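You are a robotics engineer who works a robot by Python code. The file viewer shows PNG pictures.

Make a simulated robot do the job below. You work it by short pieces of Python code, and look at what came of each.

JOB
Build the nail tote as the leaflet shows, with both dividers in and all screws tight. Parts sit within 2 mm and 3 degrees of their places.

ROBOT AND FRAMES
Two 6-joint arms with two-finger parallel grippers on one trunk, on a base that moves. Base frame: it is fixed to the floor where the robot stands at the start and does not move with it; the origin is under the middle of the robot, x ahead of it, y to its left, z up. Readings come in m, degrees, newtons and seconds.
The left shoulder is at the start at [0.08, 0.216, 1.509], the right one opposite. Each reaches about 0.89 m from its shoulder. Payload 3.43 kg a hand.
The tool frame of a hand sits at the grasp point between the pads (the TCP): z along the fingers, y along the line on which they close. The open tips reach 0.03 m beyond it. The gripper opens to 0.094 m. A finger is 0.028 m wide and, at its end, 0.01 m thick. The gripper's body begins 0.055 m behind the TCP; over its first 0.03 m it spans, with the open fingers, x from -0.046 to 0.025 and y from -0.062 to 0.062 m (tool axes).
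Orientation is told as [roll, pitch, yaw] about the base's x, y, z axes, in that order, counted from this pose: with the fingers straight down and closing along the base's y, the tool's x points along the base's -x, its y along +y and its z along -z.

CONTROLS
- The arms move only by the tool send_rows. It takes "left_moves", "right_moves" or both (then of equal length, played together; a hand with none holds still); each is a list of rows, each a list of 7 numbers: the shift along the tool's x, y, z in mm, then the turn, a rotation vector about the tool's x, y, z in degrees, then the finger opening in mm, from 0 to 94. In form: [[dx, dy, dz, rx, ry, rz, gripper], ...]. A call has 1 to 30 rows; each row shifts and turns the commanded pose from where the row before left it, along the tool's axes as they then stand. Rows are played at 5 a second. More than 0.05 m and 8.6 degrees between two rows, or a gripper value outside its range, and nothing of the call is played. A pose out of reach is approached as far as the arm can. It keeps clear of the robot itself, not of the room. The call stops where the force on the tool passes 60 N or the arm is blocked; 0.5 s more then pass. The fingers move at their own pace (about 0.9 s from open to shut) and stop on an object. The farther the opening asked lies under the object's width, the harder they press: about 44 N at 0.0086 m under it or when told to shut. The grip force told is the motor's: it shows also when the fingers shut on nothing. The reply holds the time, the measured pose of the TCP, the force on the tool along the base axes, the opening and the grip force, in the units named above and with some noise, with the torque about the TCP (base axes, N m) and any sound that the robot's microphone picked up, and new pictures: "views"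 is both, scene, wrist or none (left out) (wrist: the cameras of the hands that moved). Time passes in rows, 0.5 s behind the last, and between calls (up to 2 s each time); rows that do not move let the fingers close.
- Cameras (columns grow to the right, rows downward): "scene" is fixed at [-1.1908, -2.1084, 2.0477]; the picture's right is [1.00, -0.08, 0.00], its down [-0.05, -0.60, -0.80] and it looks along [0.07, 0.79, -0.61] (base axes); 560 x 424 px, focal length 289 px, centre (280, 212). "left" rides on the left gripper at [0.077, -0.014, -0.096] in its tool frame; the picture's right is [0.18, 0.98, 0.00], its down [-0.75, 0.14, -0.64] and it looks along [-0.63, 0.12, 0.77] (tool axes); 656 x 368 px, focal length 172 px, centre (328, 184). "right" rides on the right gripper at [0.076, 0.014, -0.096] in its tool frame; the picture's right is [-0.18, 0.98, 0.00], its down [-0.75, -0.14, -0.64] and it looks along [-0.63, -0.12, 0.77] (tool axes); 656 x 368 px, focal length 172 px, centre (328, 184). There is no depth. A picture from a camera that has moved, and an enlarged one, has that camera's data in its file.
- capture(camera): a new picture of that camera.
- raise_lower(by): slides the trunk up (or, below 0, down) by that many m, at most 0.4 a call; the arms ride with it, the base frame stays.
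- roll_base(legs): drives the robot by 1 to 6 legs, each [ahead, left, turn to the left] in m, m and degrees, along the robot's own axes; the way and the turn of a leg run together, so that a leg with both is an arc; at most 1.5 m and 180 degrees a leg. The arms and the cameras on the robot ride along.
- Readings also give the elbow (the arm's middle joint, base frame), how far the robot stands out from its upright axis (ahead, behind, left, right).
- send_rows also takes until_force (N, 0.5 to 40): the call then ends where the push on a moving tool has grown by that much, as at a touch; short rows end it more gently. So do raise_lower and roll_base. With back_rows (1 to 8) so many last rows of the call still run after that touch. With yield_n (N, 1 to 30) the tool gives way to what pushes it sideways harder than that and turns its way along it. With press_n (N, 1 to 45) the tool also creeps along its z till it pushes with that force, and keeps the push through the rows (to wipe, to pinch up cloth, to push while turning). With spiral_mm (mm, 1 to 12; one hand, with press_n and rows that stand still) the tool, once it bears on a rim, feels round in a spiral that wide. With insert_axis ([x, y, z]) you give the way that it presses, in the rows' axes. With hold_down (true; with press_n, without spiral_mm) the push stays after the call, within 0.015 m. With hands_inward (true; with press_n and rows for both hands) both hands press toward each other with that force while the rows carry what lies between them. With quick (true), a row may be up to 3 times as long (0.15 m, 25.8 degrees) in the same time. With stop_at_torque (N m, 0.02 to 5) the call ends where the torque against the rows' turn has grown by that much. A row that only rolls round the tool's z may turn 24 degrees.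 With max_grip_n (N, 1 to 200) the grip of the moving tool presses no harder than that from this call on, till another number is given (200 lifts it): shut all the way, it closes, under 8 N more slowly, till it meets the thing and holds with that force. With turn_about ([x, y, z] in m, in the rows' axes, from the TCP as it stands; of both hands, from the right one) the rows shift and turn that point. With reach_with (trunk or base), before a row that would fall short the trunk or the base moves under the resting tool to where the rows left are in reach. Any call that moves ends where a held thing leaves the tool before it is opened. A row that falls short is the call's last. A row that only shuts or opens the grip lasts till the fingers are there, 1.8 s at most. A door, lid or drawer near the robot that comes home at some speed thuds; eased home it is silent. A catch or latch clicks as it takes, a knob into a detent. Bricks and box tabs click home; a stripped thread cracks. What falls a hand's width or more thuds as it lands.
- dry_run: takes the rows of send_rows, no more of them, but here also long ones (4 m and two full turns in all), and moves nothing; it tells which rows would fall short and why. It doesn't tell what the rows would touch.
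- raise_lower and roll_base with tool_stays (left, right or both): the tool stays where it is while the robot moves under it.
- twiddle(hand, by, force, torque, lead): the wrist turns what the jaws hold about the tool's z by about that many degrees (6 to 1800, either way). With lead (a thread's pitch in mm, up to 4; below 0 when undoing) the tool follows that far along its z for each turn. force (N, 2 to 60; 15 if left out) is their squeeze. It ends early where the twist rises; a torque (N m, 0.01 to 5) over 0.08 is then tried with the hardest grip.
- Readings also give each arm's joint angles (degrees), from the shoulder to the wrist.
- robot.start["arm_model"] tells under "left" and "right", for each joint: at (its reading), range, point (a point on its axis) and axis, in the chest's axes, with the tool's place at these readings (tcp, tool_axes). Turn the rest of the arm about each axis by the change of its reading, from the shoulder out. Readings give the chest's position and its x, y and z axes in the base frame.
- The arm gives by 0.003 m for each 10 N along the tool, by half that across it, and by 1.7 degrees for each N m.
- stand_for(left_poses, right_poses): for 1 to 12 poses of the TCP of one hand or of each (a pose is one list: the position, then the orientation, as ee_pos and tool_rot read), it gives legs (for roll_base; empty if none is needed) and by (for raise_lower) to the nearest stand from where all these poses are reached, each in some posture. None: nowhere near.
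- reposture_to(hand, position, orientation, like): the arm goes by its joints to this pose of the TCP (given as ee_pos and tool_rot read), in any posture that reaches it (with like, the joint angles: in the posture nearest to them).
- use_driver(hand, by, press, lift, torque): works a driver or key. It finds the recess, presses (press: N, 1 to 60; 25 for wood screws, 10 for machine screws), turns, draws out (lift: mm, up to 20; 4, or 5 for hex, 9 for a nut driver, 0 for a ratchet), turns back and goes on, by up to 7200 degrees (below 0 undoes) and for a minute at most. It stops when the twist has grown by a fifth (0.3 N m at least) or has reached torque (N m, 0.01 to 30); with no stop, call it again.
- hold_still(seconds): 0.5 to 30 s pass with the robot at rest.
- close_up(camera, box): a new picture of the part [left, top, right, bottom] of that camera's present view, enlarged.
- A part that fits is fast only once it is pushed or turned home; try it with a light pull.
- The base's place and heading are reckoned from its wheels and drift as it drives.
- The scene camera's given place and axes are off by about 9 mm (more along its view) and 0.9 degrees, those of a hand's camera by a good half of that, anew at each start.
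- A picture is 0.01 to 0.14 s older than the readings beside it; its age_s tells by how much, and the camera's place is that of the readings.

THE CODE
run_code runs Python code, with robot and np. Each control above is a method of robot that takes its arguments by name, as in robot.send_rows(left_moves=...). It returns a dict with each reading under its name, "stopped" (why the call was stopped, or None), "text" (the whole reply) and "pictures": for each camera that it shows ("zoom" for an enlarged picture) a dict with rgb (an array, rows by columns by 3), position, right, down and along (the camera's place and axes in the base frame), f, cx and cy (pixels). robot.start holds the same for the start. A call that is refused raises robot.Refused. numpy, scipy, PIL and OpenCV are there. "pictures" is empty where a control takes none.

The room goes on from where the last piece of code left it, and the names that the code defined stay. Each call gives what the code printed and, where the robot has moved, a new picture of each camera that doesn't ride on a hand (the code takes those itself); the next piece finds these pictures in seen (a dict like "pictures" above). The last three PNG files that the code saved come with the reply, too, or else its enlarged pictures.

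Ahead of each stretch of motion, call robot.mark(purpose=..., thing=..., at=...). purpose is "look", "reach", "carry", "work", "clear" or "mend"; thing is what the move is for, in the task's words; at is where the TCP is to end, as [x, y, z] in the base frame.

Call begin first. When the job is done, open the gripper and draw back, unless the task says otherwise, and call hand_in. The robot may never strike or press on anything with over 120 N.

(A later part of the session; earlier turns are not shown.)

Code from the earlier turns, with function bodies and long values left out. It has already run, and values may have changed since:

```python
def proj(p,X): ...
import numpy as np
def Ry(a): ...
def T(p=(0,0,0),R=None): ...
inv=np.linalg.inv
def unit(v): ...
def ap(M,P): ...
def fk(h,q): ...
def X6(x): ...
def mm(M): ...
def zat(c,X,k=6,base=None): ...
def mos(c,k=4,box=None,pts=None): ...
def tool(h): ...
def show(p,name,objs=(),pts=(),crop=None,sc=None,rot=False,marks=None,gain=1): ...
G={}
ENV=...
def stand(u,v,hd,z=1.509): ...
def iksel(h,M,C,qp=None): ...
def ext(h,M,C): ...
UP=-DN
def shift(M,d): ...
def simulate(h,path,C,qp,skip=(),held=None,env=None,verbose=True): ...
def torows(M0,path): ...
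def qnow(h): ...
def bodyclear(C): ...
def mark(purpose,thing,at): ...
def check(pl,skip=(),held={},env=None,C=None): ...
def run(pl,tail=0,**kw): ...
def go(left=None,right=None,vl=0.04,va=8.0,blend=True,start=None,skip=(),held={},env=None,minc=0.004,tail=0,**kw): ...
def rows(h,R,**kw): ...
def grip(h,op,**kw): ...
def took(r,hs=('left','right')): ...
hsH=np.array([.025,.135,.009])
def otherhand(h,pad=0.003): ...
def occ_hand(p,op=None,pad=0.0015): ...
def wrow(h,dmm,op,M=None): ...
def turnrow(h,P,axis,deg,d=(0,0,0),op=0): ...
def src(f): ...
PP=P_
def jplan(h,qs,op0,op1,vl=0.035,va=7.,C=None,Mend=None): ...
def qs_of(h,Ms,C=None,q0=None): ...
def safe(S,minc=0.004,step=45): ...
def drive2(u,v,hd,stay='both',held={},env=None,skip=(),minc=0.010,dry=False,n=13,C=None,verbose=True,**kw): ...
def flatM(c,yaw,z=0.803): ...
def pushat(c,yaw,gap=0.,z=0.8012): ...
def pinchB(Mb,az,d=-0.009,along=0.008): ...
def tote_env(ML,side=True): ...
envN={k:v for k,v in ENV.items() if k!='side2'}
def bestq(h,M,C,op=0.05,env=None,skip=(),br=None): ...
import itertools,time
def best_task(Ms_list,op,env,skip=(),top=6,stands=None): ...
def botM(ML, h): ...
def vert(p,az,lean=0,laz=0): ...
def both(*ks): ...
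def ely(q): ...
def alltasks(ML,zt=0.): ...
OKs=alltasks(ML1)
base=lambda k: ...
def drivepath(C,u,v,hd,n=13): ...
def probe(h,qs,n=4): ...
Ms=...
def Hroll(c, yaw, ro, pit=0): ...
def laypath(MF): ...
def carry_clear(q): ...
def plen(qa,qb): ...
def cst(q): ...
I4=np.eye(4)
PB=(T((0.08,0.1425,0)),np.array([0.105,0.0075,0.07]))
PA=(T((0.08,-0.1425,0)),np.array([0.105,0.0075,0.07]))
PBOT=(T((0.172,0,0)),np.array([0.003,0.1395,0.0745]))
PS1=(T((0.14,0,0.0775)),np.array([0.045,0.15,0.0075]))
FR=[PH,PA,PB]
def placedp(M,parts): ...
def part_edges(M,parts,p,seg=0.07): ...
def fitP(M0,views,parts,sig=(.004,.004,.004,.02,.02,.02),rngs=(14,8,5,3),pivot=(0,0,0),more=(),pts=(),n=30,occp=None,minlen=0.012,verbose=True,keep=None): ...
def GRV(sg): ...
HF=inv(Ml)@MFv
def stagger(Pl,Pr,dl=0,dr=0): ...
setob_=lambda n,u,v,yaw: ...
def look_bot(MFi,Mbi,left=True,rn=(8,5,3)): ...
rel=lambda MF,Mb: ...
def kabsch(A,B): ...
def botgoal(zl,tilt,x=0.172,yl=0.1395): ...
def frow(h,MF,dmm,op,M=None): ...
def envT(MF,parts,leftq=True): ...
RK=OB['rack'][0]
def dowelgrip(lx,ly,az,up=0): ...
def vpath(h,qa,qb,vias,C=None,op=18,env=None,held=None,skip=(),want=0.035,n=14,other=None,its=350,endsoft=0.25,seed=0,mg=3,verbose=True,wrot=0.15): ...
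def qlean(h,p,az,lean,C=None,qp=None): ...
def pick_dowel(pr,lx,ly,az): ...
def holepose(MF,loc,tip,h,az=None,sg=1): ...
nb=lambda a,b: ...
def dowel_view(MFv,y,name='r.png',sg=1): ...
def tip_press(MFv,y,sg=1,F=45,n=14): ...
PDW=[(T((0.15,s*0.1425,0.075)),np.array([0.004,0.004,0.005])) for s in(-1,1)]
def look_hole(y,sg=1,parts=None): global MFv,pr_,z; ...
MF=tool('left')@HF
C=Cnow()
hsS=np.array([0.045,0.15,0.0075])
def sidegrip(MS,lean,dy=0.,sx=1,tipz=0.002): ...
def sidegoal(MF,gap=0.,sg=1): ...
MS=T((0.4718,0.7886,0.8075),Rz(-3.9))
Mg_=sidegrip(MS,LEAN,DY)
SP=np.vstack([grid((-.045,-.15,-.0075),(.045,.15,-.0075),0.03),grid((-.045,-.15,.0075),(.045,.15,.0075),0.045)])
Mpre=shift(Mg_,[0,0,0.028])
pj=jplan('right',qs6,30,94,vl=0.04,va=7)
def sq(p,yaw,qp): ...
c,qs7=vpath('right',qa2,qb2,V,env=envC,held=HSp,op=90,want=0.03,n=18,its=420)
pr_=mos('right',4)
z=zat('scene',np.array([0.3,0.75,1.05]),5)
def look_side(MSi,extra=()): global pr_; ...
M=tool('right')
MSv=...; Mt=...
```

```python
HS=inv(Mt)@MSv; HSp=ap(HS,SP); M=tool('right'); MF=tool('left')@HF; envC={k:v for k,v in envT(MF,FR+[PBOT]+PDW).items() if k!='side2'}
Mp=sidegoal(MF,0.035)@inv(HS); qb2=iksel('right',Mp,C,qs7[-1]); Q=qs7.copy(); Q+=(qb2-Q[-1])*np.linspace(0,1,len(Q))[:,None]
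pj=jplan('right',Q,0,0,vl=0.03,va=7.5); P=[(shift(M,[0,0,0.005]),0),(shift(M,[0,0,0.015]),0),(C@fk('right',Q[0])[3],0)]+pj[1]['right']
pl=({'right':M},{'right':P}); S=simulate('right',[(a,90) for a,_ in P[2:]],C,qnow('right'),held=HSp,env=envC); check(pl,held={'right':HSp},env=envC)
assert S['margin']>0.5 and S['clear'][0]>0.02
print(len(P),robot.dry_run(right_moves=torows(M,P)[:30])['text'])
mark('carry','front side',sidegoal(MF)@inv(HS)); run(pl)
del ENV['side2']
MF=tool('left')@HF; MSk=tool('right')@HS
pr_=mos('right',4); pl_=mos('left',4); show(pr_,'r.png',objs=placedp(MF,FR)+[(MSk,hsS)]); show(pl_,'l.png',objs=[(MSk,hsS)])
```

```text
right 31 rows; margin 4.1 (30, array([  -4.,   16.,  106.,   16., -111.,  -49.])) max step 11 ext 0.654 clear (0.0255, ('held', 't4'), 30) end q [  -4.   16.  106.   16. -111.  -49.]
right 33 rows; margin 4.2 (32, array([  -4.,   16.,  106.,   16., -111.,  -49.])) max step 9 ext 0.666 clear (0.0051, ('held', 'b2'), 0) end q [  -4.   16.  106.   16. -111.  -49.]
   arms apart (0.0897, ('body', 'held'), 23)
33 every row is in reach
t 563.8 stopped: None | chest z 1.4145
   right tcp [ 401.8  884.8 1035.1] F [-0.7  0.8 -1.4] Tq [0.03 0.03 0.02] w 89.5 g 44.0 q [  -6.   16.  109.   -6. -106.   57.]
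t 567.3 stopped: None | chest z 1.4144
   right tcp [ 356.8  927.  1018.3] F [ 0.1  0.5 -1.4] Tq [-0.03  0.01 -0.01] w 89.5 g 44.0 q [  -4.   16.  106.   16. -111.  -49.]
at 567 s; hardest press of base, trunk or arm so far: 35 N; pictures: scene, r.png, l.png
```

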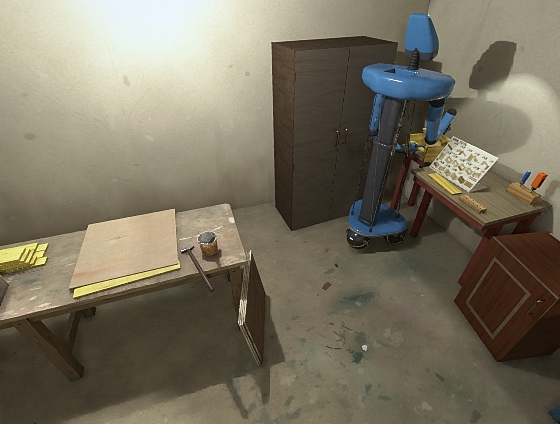

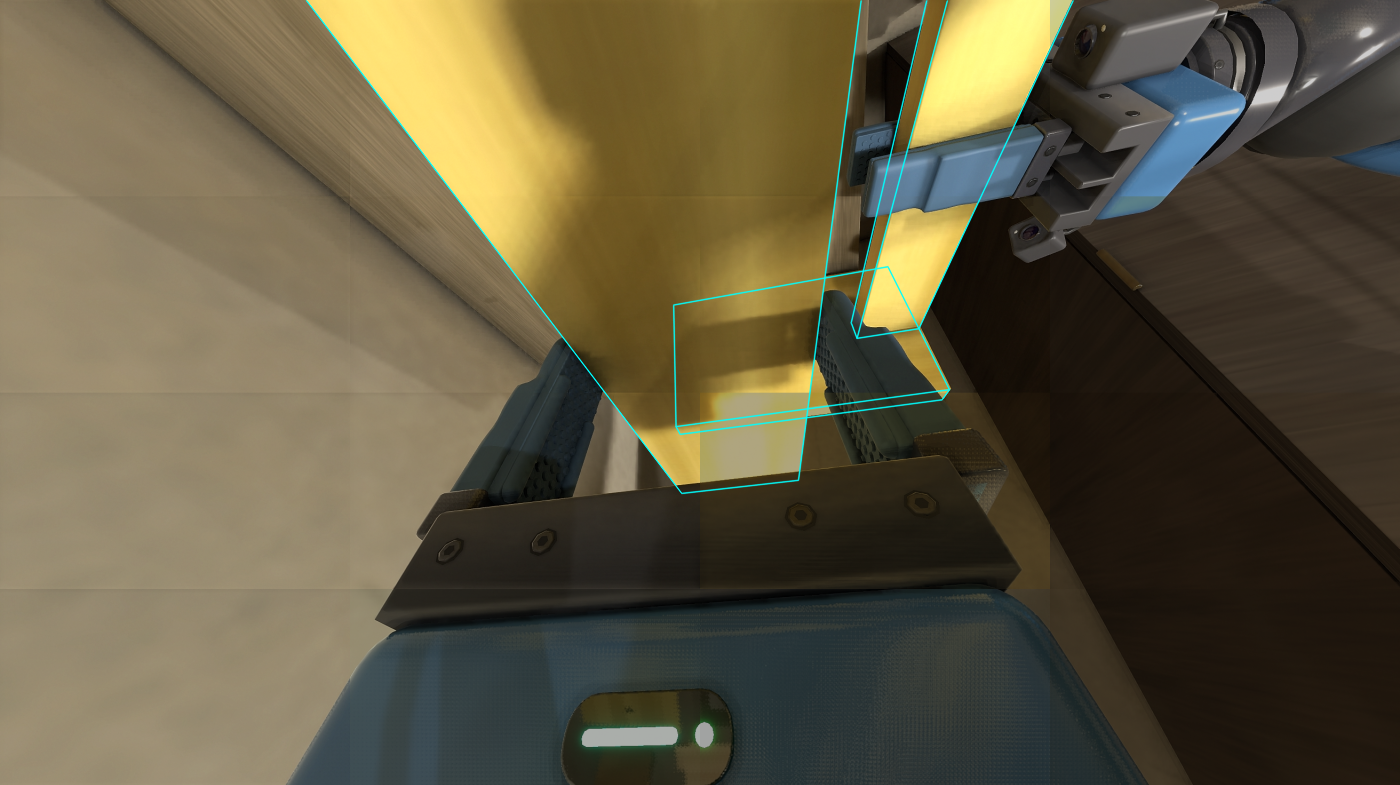

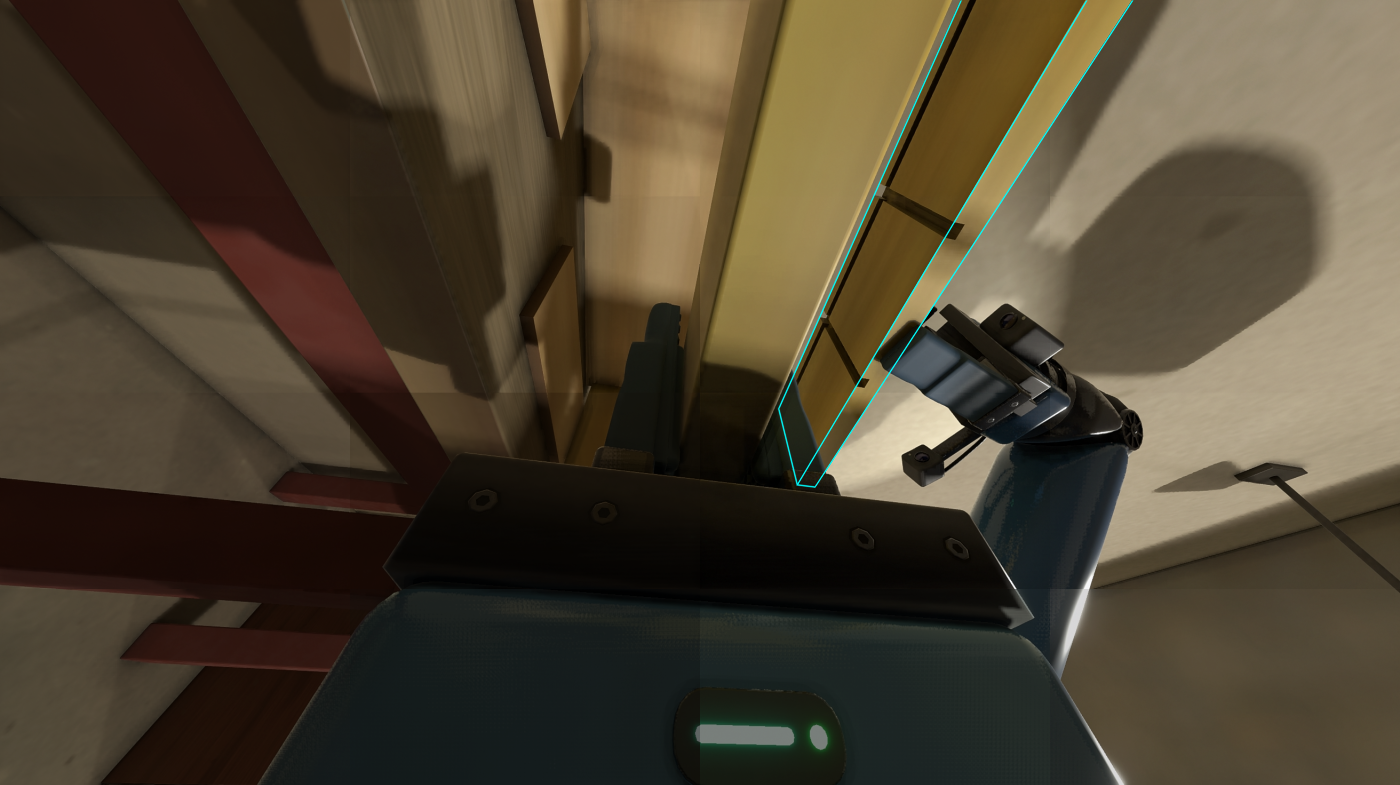

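```python
HF0=HF.copy(); HF=HF0@X6(np.r_[0.0,-0.0004,-0.0004,np.radians([-0.1,0.17,0.18])]); HFi=inv(HF)
# side-local: screw holes at +x (top edge), bottom groove at -x, inner face -z
SGV=[(np.array([x,y,-0.00751]),np.array([x,y+0.07,-0.00751])) for x in(-0.0354,-0.0285) for y in(-0.14,-0.07,0,0.07)]+[(np.array([-0.025,s*0.045+d,-0.00751]),np.array([0.045,s*0.045+d,-0.00751])) for s in(-1,1) for d in(-0.00345,0.00345)]
def holes(MF,MSx,sg=1): return np.round((ap(inv(MF)@MSx,[[-0.01,-0.1425,-0.0075],[-0.01,0.1425,-0.0075]])-[[0.15,0.1425*sg,0.07*sg],[0.15,-0.1425*sg,0.07*sg]])*1000,1).tolist()
def look_place(sg=1,parts=None):
    global pr_,pl_
    pr_=mos('right',4); pl_=mos('left',4); Mr=pr_['WO']@pr_['toolO']; Ml=pl_['WO']@pl_['toolO']; MF=Ml@HF; MSk=Mr@HS
    print('kin  ',holes(MF,MSk,sg),'tilt',mm(inv(sidegoal(MF,0,sg))@MSk)[3:])
    pl_['occ']=occ_hand(pl_)+otherhand('right')+[(MF,np.array(hsH)+0.0002)]
    MSl=fitP(MSk,[pl_],[(I4,hsS)],sig=(.002,.002,.002,.005,.005,.005),rngs=(10,6,4,3),more=SGV); print('left ',holes(MF,MSl,sg))
    show(pl_,'l.png',objs=[(MSl,hsS)],crop=(1350,0,2250,1000),sc=0.9,marks=G['marks'][id(pl_)],gain=1.3)
    pr_['occ']=occ_hand(pr_)+otherhand('left')+[(MSk,hsS+0.001)]
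    MFr=fitP(MF,[pr_],[(I4,np.array(hsH)-[0.0004,0,0.0004]),PA,PB],sig=(.001,.001,.0007,.003,.003,.003),rngs=(8,5,3)); print('right',holes(MFr,MSk,sg))
    show(pr_,'r.png',objs=placedp(MFr,FR),crop=(1400,0,2200,900),sc=1,marks=G['marks'][id(pr_)],gain=1.2)
    return MF,MSk,MSl,MFr,Mr
MF,MSk,MSl,MFr,Mr=look_place()
```

```text
kin   [[0.4, 0.7, 36.7], [-1.4, 0.7, 35.9]] tilt [-0.17  0.33 -0.35]
fit n 388 median px 0.10 inliers 0.98
  delta [ 1.1  -1.59 -0.85  0.04  0.08 -0.16] sd [0.09 0.03 0.05 0.02 0.02 0.04] 
left  [[-0.3, 2.3, 35.8], [-2.9, 2.3, 35.1]]
fit n 156 median px 0.15 inliers 1.00
  delta [ 0.27 -2.84  1.22  0.14  0.37 -0.03] sd [0.07 0.23 0.11 0.07 0.05 0.05] 
right [[-0.6, 3.9, 36.1], [-2.3, 3.9, 35.9]]
at 567 s; hardest press of base, trunk or arm so far: 35 N; pictures: l.png, r.png
```

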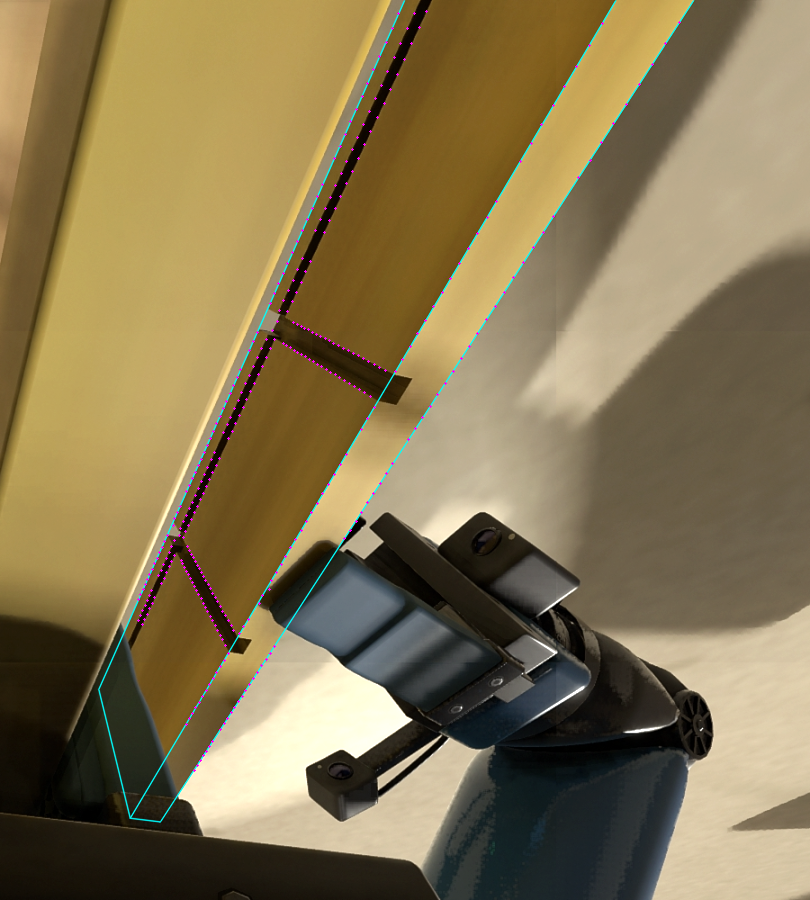

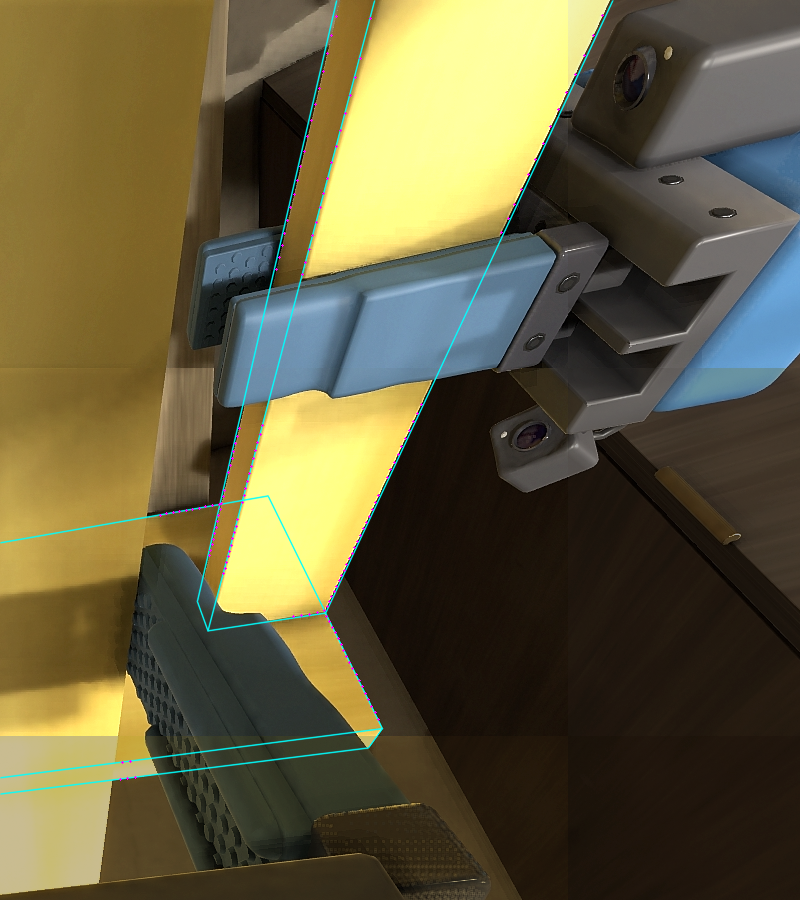

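```python
def side_from(far,near,pitch,MF,sg=1):
    G0=sidegoal(I4,0,sg); f=np.array([0.15,0.1425*sg,0.07*sg])+np.array(far)/1000; n=np.array([0.15,-0.1425*sg,0.07*sg])+np.array(near)/1000
    y=unit(n-f); z0=(G0[:3,:3]@Ry(pitch))[:,2]; z=unit(z0-y*(y@z0)); R=np.stack([np.cross(y,z),y,z],1); return MF@T((f+n)/2-R@[-0.01,0,-0.0075],R)
MSe=side_from((0.1,2.5,36.0),(-1.9,2.5,35.6),0.33,MF); print(holes(MF,MSe))
HS=inv(Mr)@MSe
go(right=[sidegoal(MF,0.02)@inv(HS),sidegoal(MF,0.0135)@inv(HS)],vl=0.012,va=3,start={'right':Mr},env=envN,blend=False)
MF,MSk,MSl,MFr,Mr=look_place()
```

```text
[[0.1, 2.5, 36.0], [-1.9, 2.5, 35.6]]
right 3 rows; margin 5.1 (0, array([  -4.,   16.,  105.,   16., -110.,  -49.])) max step 1 ext 0.481 clear (0.052, ('cam', 'leaf'), 2) end q [  -3.   15.  103.   16. -108.  -50.]
   arms apart (0.1161, ('fing', 'fing'), 2)
t 568.4 stopped: None | chest z 1.4145
   right tcp [356.7 923.2 996.1] F [-0.3  0.1 -2.1] Tq [-0.04 -0.01  0.01] w 89.5 g 44.2 q [  -3.   15.  103.   16. -108.  -50.]
kin   [[-0.8, -1.3, 13.1], [-0.7, -1.3, 13.8]] tilt [ 0.14 -0.06  0.03]
fit n 145 median px 0.06 inliers 0.99
  delta [-0.22 -1.6   0.19 -0.17  0.01 -0.11] sd [0.15 0.11 0.17 0.07 0.15 0.12] 
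left  [[-0.3, 0.3, 13.7], [-0.7, 0.3, 13.6]]
fit n 139 median px 0.13 inliers 1.00
  delta [-0.41 -4.68  0.44 -0.06  0.3   0.03] sd [0.06 0.28 0.09 0.08 0.04 0.06] 
right [[-0.8, 3.2, 13.6], [-0.8, 3.2, 14.0]]
at 568 s; hardest press of base, trunk or arm so far: 35 N; pictures: scene, l.png, r.png
```

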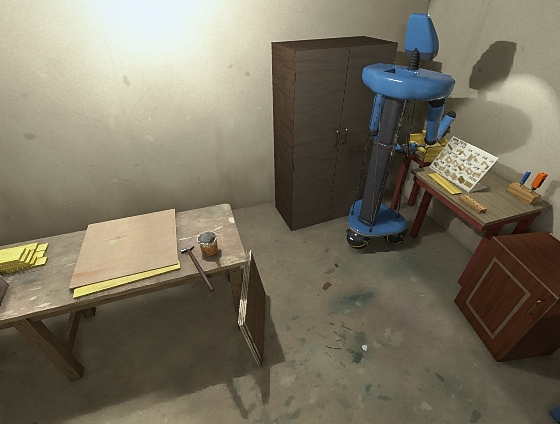

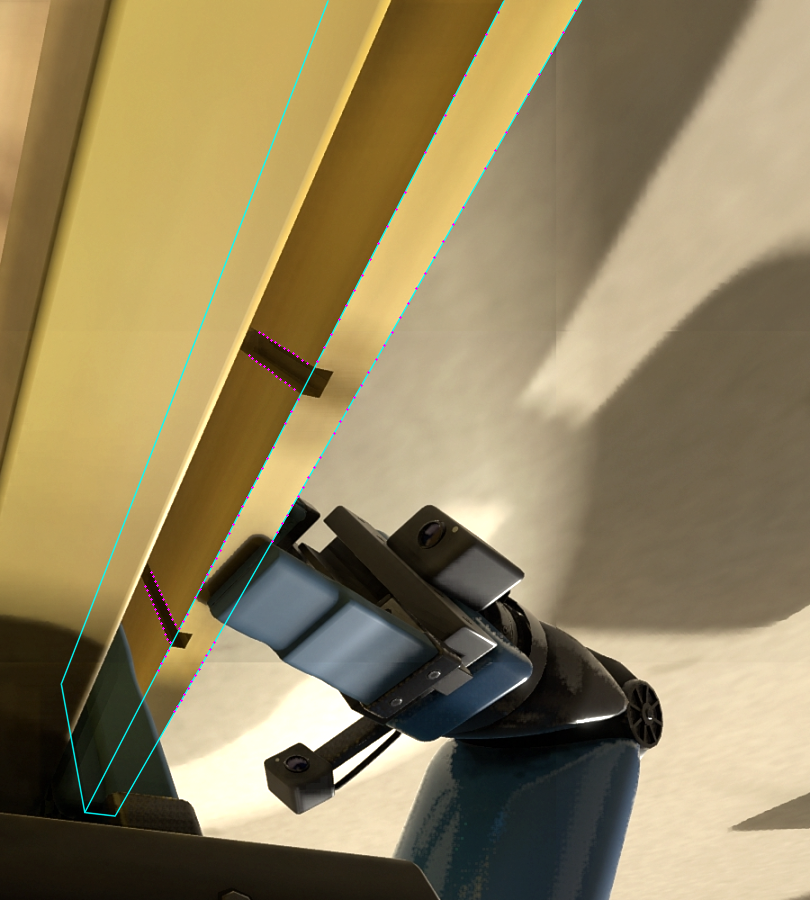

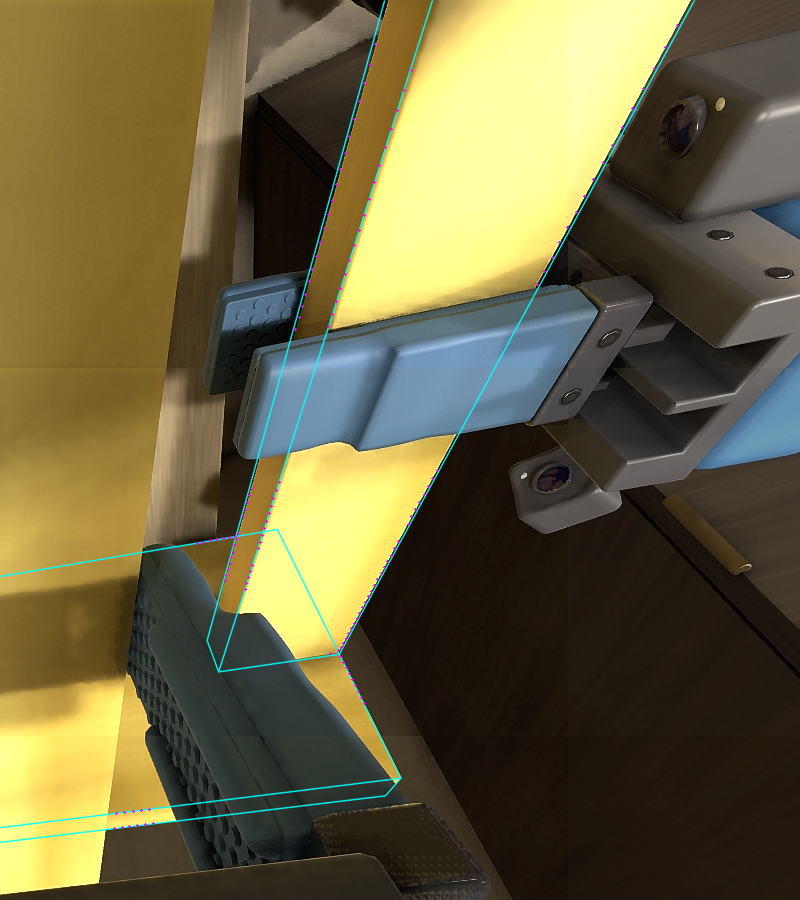

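```python
M=tool('right'); ax=[float(a) for a in M[:3,:3].T@(-MF[:3,2])]
mark('work','front side',sidegoal(MF)@inv(HS))
rows('right',[frow('right',MF,(0.4,-0.4,-1.5),0,M)])
rows('right',[[0,0,0,0,0,0,0]]*6,press_n=32,spiral_mm=2,insert_axis=ax); took(G['r'],['left'])
MF,MSk,MSl,MFr,Mr=look_place()
```

```text
t 568.8 stopped: None | chest z 1.4144
   right tcp [357.4 922.7 994.6] F [-0.4 -0.3 -1.6] Tq [-0.01  0.03  0.01] w 89.5 g 43.9 q [  -3.   15.  103.   16. -108.  -50.]
t 586.1 stopped: None | chest z 1.4153
   right tcp [356.6 922.  986.9] F [-0.4  8.7  5.2] Tq [ 0.16  0.1  -1.57] w 89.5 g 44.1 q [  -3.   14.  102.   17. -106.  -52.]
   > the right tool went since the first touch: [-0.0003, 0.0, -0.0014]
t 586.1 stopped: None | chest z 1.4153
   left tcp [235.2 963.2 876.7] F [-2.1 -8.  -4. ] Tq [0.01 0.19 0.23] w 22.0 g 44.3 q [ -43.   -9.   73.   29.   29. -116.]
   > the right tool went since the first touch: [-0.0003, 0.0, -0.0014]
kin   [[-2.0, -1.1, 6.2], [-0.5, -1.1, 3.1]] tilt [-0.63  0.25  0.3 ]
fit n 103 median px 0.06 inliers 1.00
  delta [-0.28 -0.98 -0.38  0.44  0.01 -0.23] sd [0.23 0.17 0.24 0.09 0.2  0.16] 
left  [[-1.1, -0.2, 4.8], [-0.8, -0.2, 3.8]]
fit n 134 median px 0.12 inliers 1.00
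  delta [-0.66 -3.75  1.02  0.08  0.4   0.2 ] sd [0.06 0.3  0.08 0.08 0.04 0.06] 
right [[-1.3, 2.2, 6.0], [-0.8, 2.2, 3.3]]
at 586 s; hardest press of base, trunk or arm so far: 35 N; pictures: scene, l.png, r.png
```

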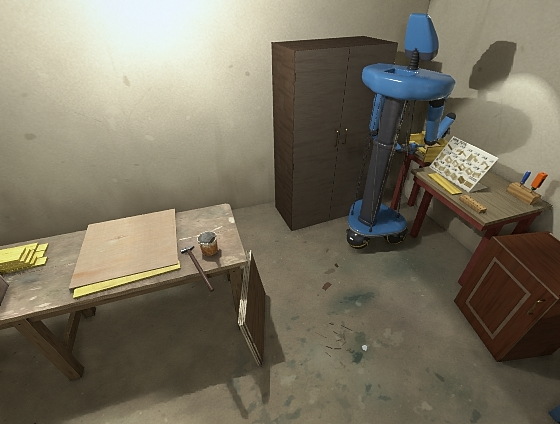

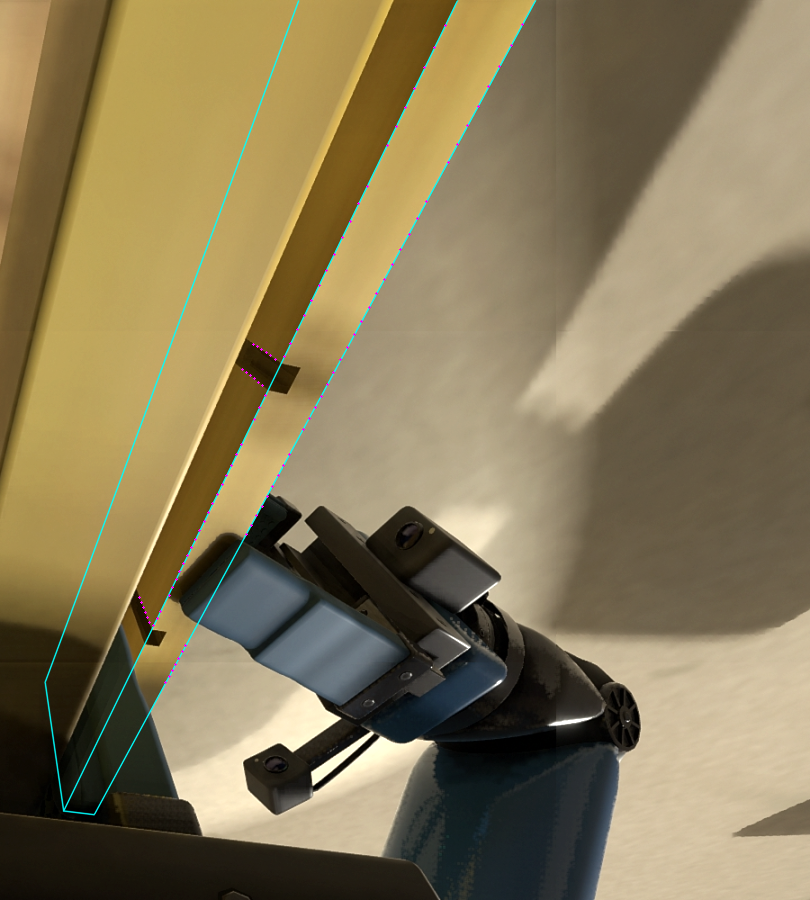

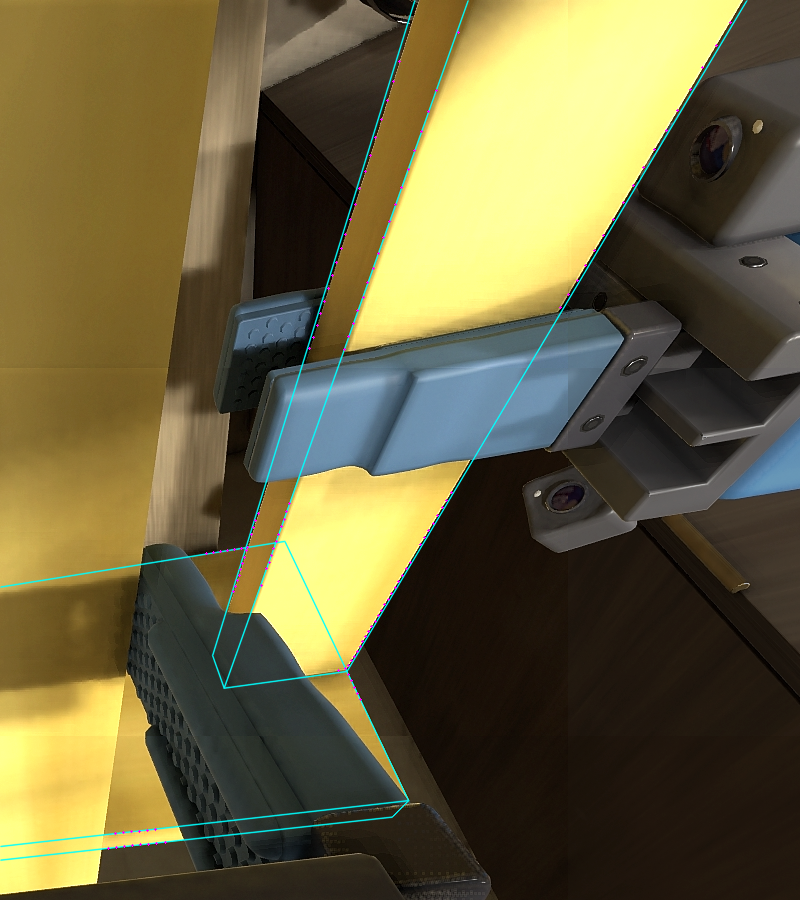

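```python
M=tool('right')
rows('right',[turnrow('right',M[:3,3],UP,-1.3,(0,1.0,0),0),[0]*7,[0]*7]); took(G['r'],['left']); print(holes(tool('left')@HF,tool('right')@HS))
```

```text
t 586.7 stopped: None | chest z 1.4153
   right tcp [356.5 922.  986.9] F [-0.2  5.4  6.6] Tq [ 0.06  0.02 -1.14] w 89.5 g 43.5 q [  -3.   14.  102.   17. -106.  -52.]
t 586.7 stopped: None | chest z 1.4153
   left tcp [235.3 963.4 876.5] F [ 0.5 -6.9 -5.2] Tq [0.15 0.19 0.76] w 22.0 g 44.3 q [ -43.   -9.   73.   29.   29. -115.]
[[-2.1, -1.2, 6.2], [-0.4, -1.1, 3.1]]
at 587 s; hardest press of base, trunk or arm so far: 35 N; pictures: scene
```

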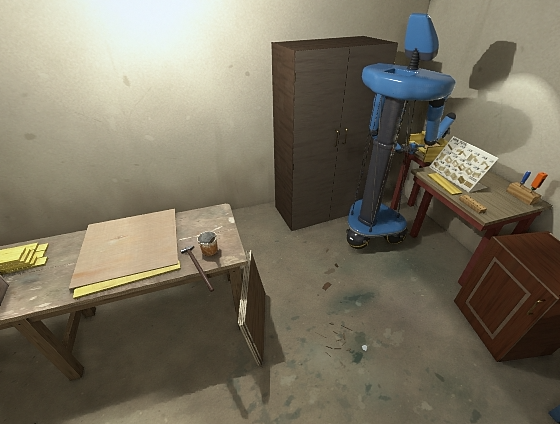

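```python
M=tool('right')
rows('right',[turnrow('right',M[:3,3],UP,-3.0,(0,1.4,0),0),[0]*7,[0]*7]); took(G['r'],['left']); print(holes(tool('left')@HF,tool('right')@HS))
```

```text
t 587.4 stopped: None | chest z 1.4145
   right tcp [357.2 922.6 986.8] F [-0.8  0.8  4.4] Tq [0.1  0.02 0.33] w 89.5 g 44.0 q [  -3.   14.  102.   16. -106.  -51.]
t 587.4 stopped: None | chest z 1.4145
   left tcp [234.9 964.2 877. ] F [ 1.   0.4 -3.4] Tq [0.04 0.17 0.02] w 22.0 g 43.9 q [ -42.  -10.   74.   27.   28. -114.]
[[-0.7, -0.4, 6.0], [0.5, -0.4, 2.5]]
at 587 s; hardest press of base, trunk or arm so far: 35 N; pictures: scene
```

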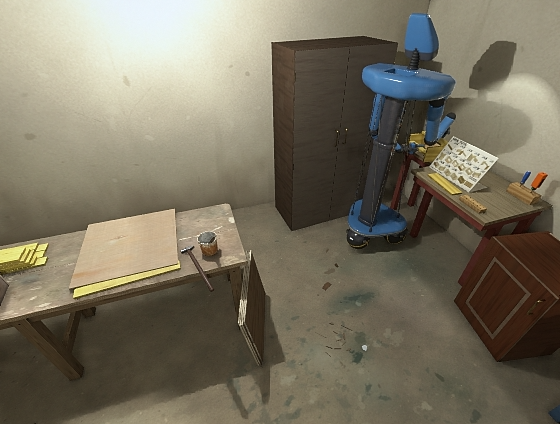

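```python
M=tool('right'); MF=tool('left')@HF; ax=[float(a) for a in M[:3,:3].T@(-MF[:3,2])]
rows('right',[turnrow('right',M[:3,3],UP,0.4,(0,0,0),0)]+[[0,0,0,0,0,0,0]]*9,press_n=36,insert_axis=ax); took(G['r'],['left'])
MF,MSk,MSl,MFr,Mr=look_place()
pr_['occ']=occ_hand(pr_); MSr=fitP(MSk,[pr_],[(I4,hsS)],sig=(.001,.0005,.003,.02,.003,.003),rngs=(20,10,5,3)); print('right side fit',holes(MF,MSr))
```

```text
t 589.6 stopped: None | chest z 1.4148
   right tcp [356.5 922.8 981.8] F [-1.  -1.4 33.1] Tq [0.1  0.26 0.24] w 89.5 g 44.1 q [  -3.   14.  101.   16. -104.  -52.]
t 589.6 stopped: None | chest z 1.4148
   left tcp [234.8 964.1 877.1] F [ 4.5  1.  -5.8] Tq [-0.01  0.22 -0.64] w 22.0 g 44.3 q [ -42.   -9.   73.   26.   28. -114.]
kin   [[-1.2, 0.3, 1.6], [0.4, 0.3, -2.7]] tilt [-0.86  0.6   0.32]
fit n 92 median px 0.07 inliers 1.00
  delta [ 0.05  0.18  0.72  0.59 -0.13 -0.32] sd [0.35 0.19 0.32 0.1  0.23 0.18] 
left  [[-0.5, -0.0, 0.8], [-0.5, -0.0, -0.6]]
fit n 133 median px 0.14 inliers 0.99
  delta [ 0.05 -2.89  0.64  0.17  0.44  0.35] sd [0.06 0.3  0.08 0.08 0.04 0.06] 
right [[-1.0, 2.5, 1.6], [-1.0, 2.5, -1.8]]
fit n 116 median px 0.04 inliers 1.00
  delta [-0.29 -0.    0.53  0.58  0.    0.03] sd [0.04 0.5  0.05 0.02 0.17 0.01] 
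right side fit [[-1.0, 0.2, 0.7], [0.7, 0.2, -0.7]]
at 590 s; hardest press of base, trunk or arm so far: 35 N; pictures: scene, l.png, r.png
```

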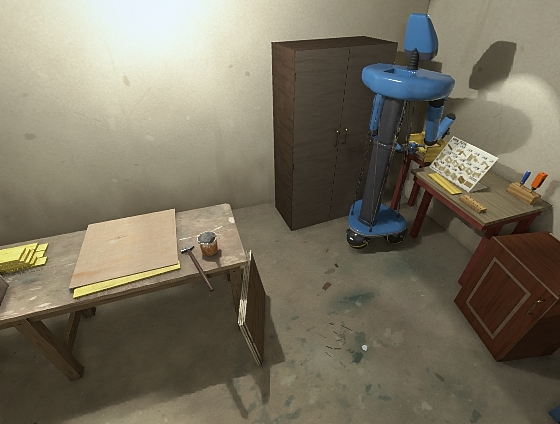

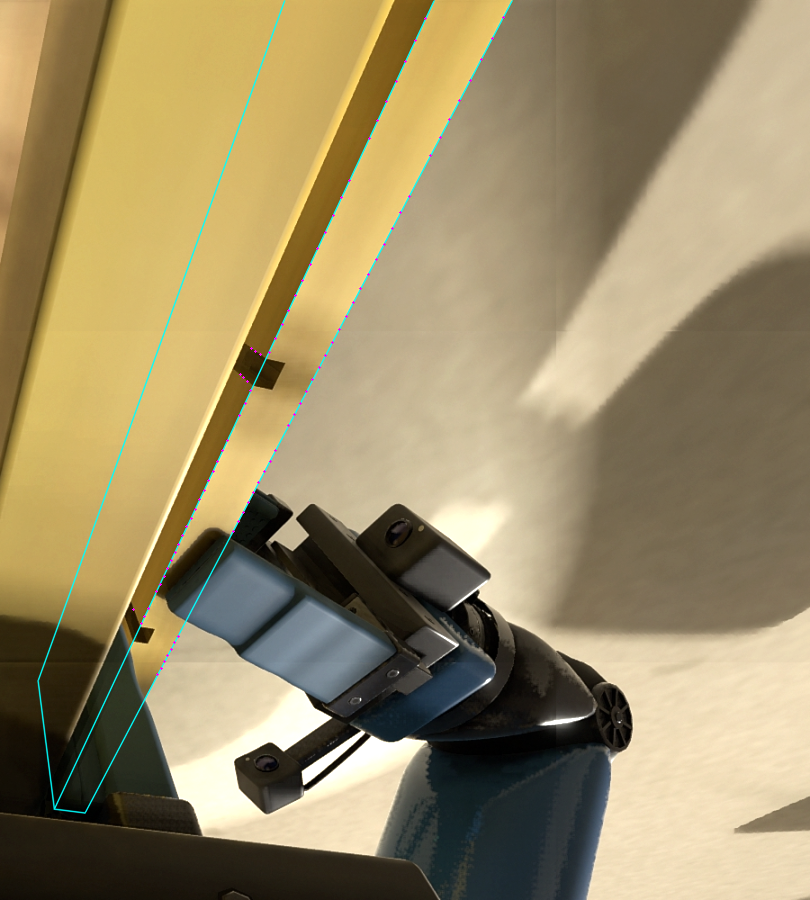

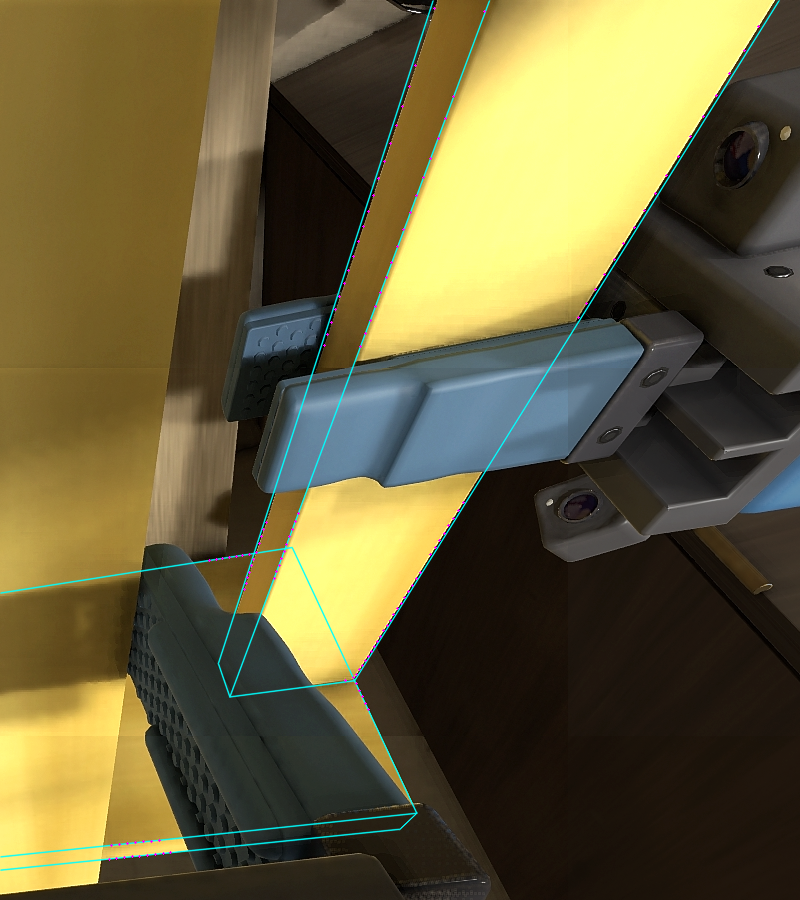

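```python
z=zat('right',ap(MF,[0.095,0.135,0.07]),6); u,v=proj(z,ap(MF,[0.095,0.135,0.07])); show(z,'r.png',crop=(u-110,v-90,u+110,v+70),sc=4.5,gain=1.2)
z=zat('scene',ap(MF,[0.1,0,0.07]),6); show(z,'s.png',sc=2)
```

```text
at 590 s; hardest press of base, trunk or arm so far: 35 N; pictures: r.png, s.png
```

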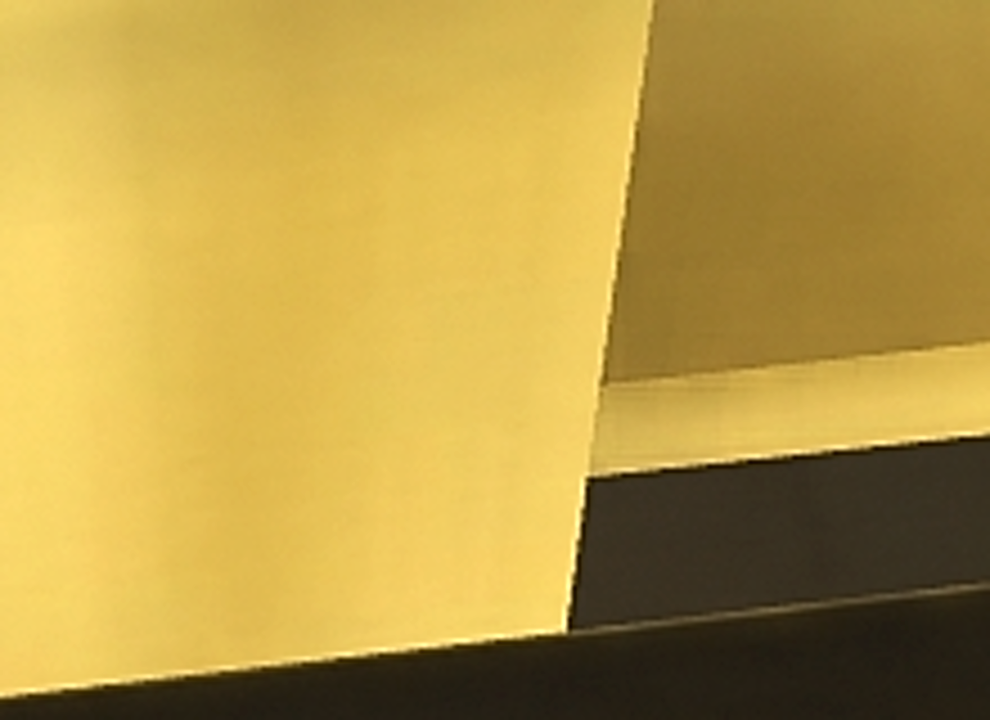

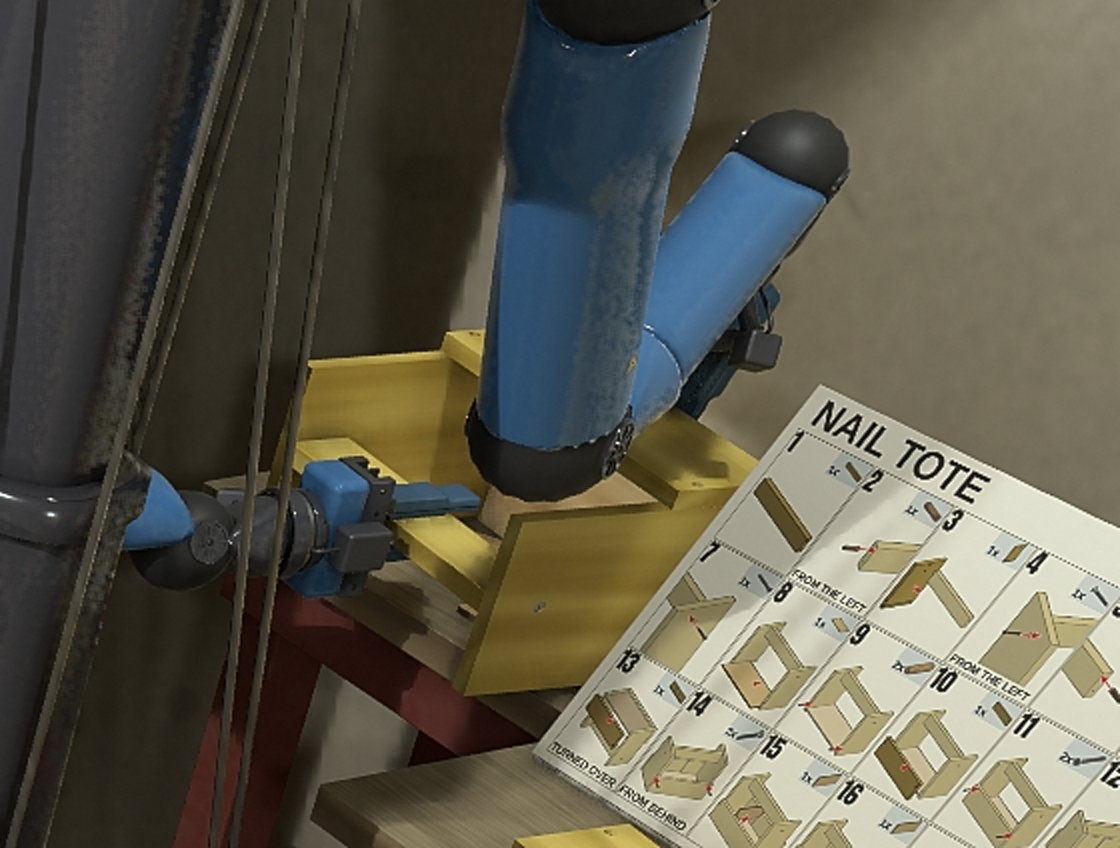

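```python
M=tool('right'); mark('clear','front side',shift(M,[0,0,0.022]))
rows('right',[frow('right',MF,(0,0,9),0,M),frow('right',MF,(0,0,7),0,M),[0,0,0,0,0,0,94]])
print(holes(tool('left')@HF,tool('right')@HS))
rows('right',[frow('right',MF,(0,0,8),94,M),frow('right',MF,(0,0,14),94,M)])
MF=tool('left')@HF; PP('MF',MF); ML1=MF.copy(); Ml=tool('left')
pr_=mos('right',4); show(pr_,'r.png',objs=placedp(MF,FR+[PS1]))
envN={k:v for k,v in ENV.items()}; env0=dict(envN)
ST=[]
for u,v,hd in itertools.product(np.arange(-0.33,-0.11,0.03),np.arange(0.5,0.89,0.03),range(-35,41,5)):
    for z in(1.415,1.45,1.48,1.509):
        Cs=stand(u,v,hd,z)
        if ext('left',Ml,Cs)>0.672 or bodyclear(Cs)[0]<0.025: continue
        b=bestq('left',Ml,Cs,0.02,envN,br=1)
        if b and b[1]>2 and b[2][0]>0.02: ST.append((round(float(u),3),round(float(v),3),hd,z))
def scrtasks(ML,sg=1):
    t={}
    for nm,y in(('near',-0.1425*sg),('far',0.1425*sg)): t['scr'+nm]=best_task([[vert(ap(ML,[0.115,y,sg*(0.085+h)]),az) for h in(0.17,0.212)] for az in(120,)],0.046,env0)
    t['rackS']=best_task([[vert(ap(RK,[0,0.045,0.0255+h]),az) for h in(0.168,0.212)] for az in(120,)],0.046,env0)
    t['drv']=best_task([[Ms,shift(Ms,[0,0,0.06])]],0.064,{k:v for k,v in env0.items() if k not in('drv','blue')})
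    return {k:{r[1]:r for r in v if r[0]>0.014} for k,v in t.items()}
OKs=scrtasks(ML1)
for ks in[('drv',),('rackS','scrnear'),('rackS','scrfar'),('scrfar',),('drv','rackS'),('drv','scrnear')]:
    b=both(*ks); print(ks,len(b),b[:8])
print('drv max v',sorted(OKs['drv'],key=lambda s:-s[1])[:12]); print('near min v',sorted(both('rackS','scrnear'),key=lambda s:s[1])[:12])
```

```text
t 590.7 stopped: None | chest z 1.4158
   right tcp [356.  922.6 981.7] F [-0.2  0.  -0.4] Tq [-0.   -0.02  0.01] w 93.9 g 0.1 q [  -3.   14.  102.   16. -105.  -52.]
[[-1.3, -0.4, 0.3], [-0.2, -0.4, -2.2]]
t 591.6 stopped: None | chest z 1.4158
   right tcp [ 356.4  923.5 1002.7] F [-0.8  0.5 -0.1] Tq [ 0.    0.   -0.01] w 93.9 g 0.2 q [  -3.   15.  104.   16. -108.  -50.]
MF p [220.6 967.2 877. ] x [ 0.99  -0.139 -0.007] y [ 0.139  0.99  -0.003] z [0.008 0.002 1.   ]
Traceback (most recent call last):
  File "code270", line 21, in <module>
    OKs=scrtasks(ML1)
  File "code270", line 19, in scrtasks
    t['drv']=best_task([[Ms,shift(Ms,[0,0,0.06])]],0.064,{k:v for k,v in env0.items() if k not in('drv','blue')})
                            ~~~~~^^^^^^^^^^^^^^^
TypeError: list indices must be integers or slices, not tuple
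at 592 s; hardest press of base, trunk or arm so far: 35 N; pictures: scene, r.png
```

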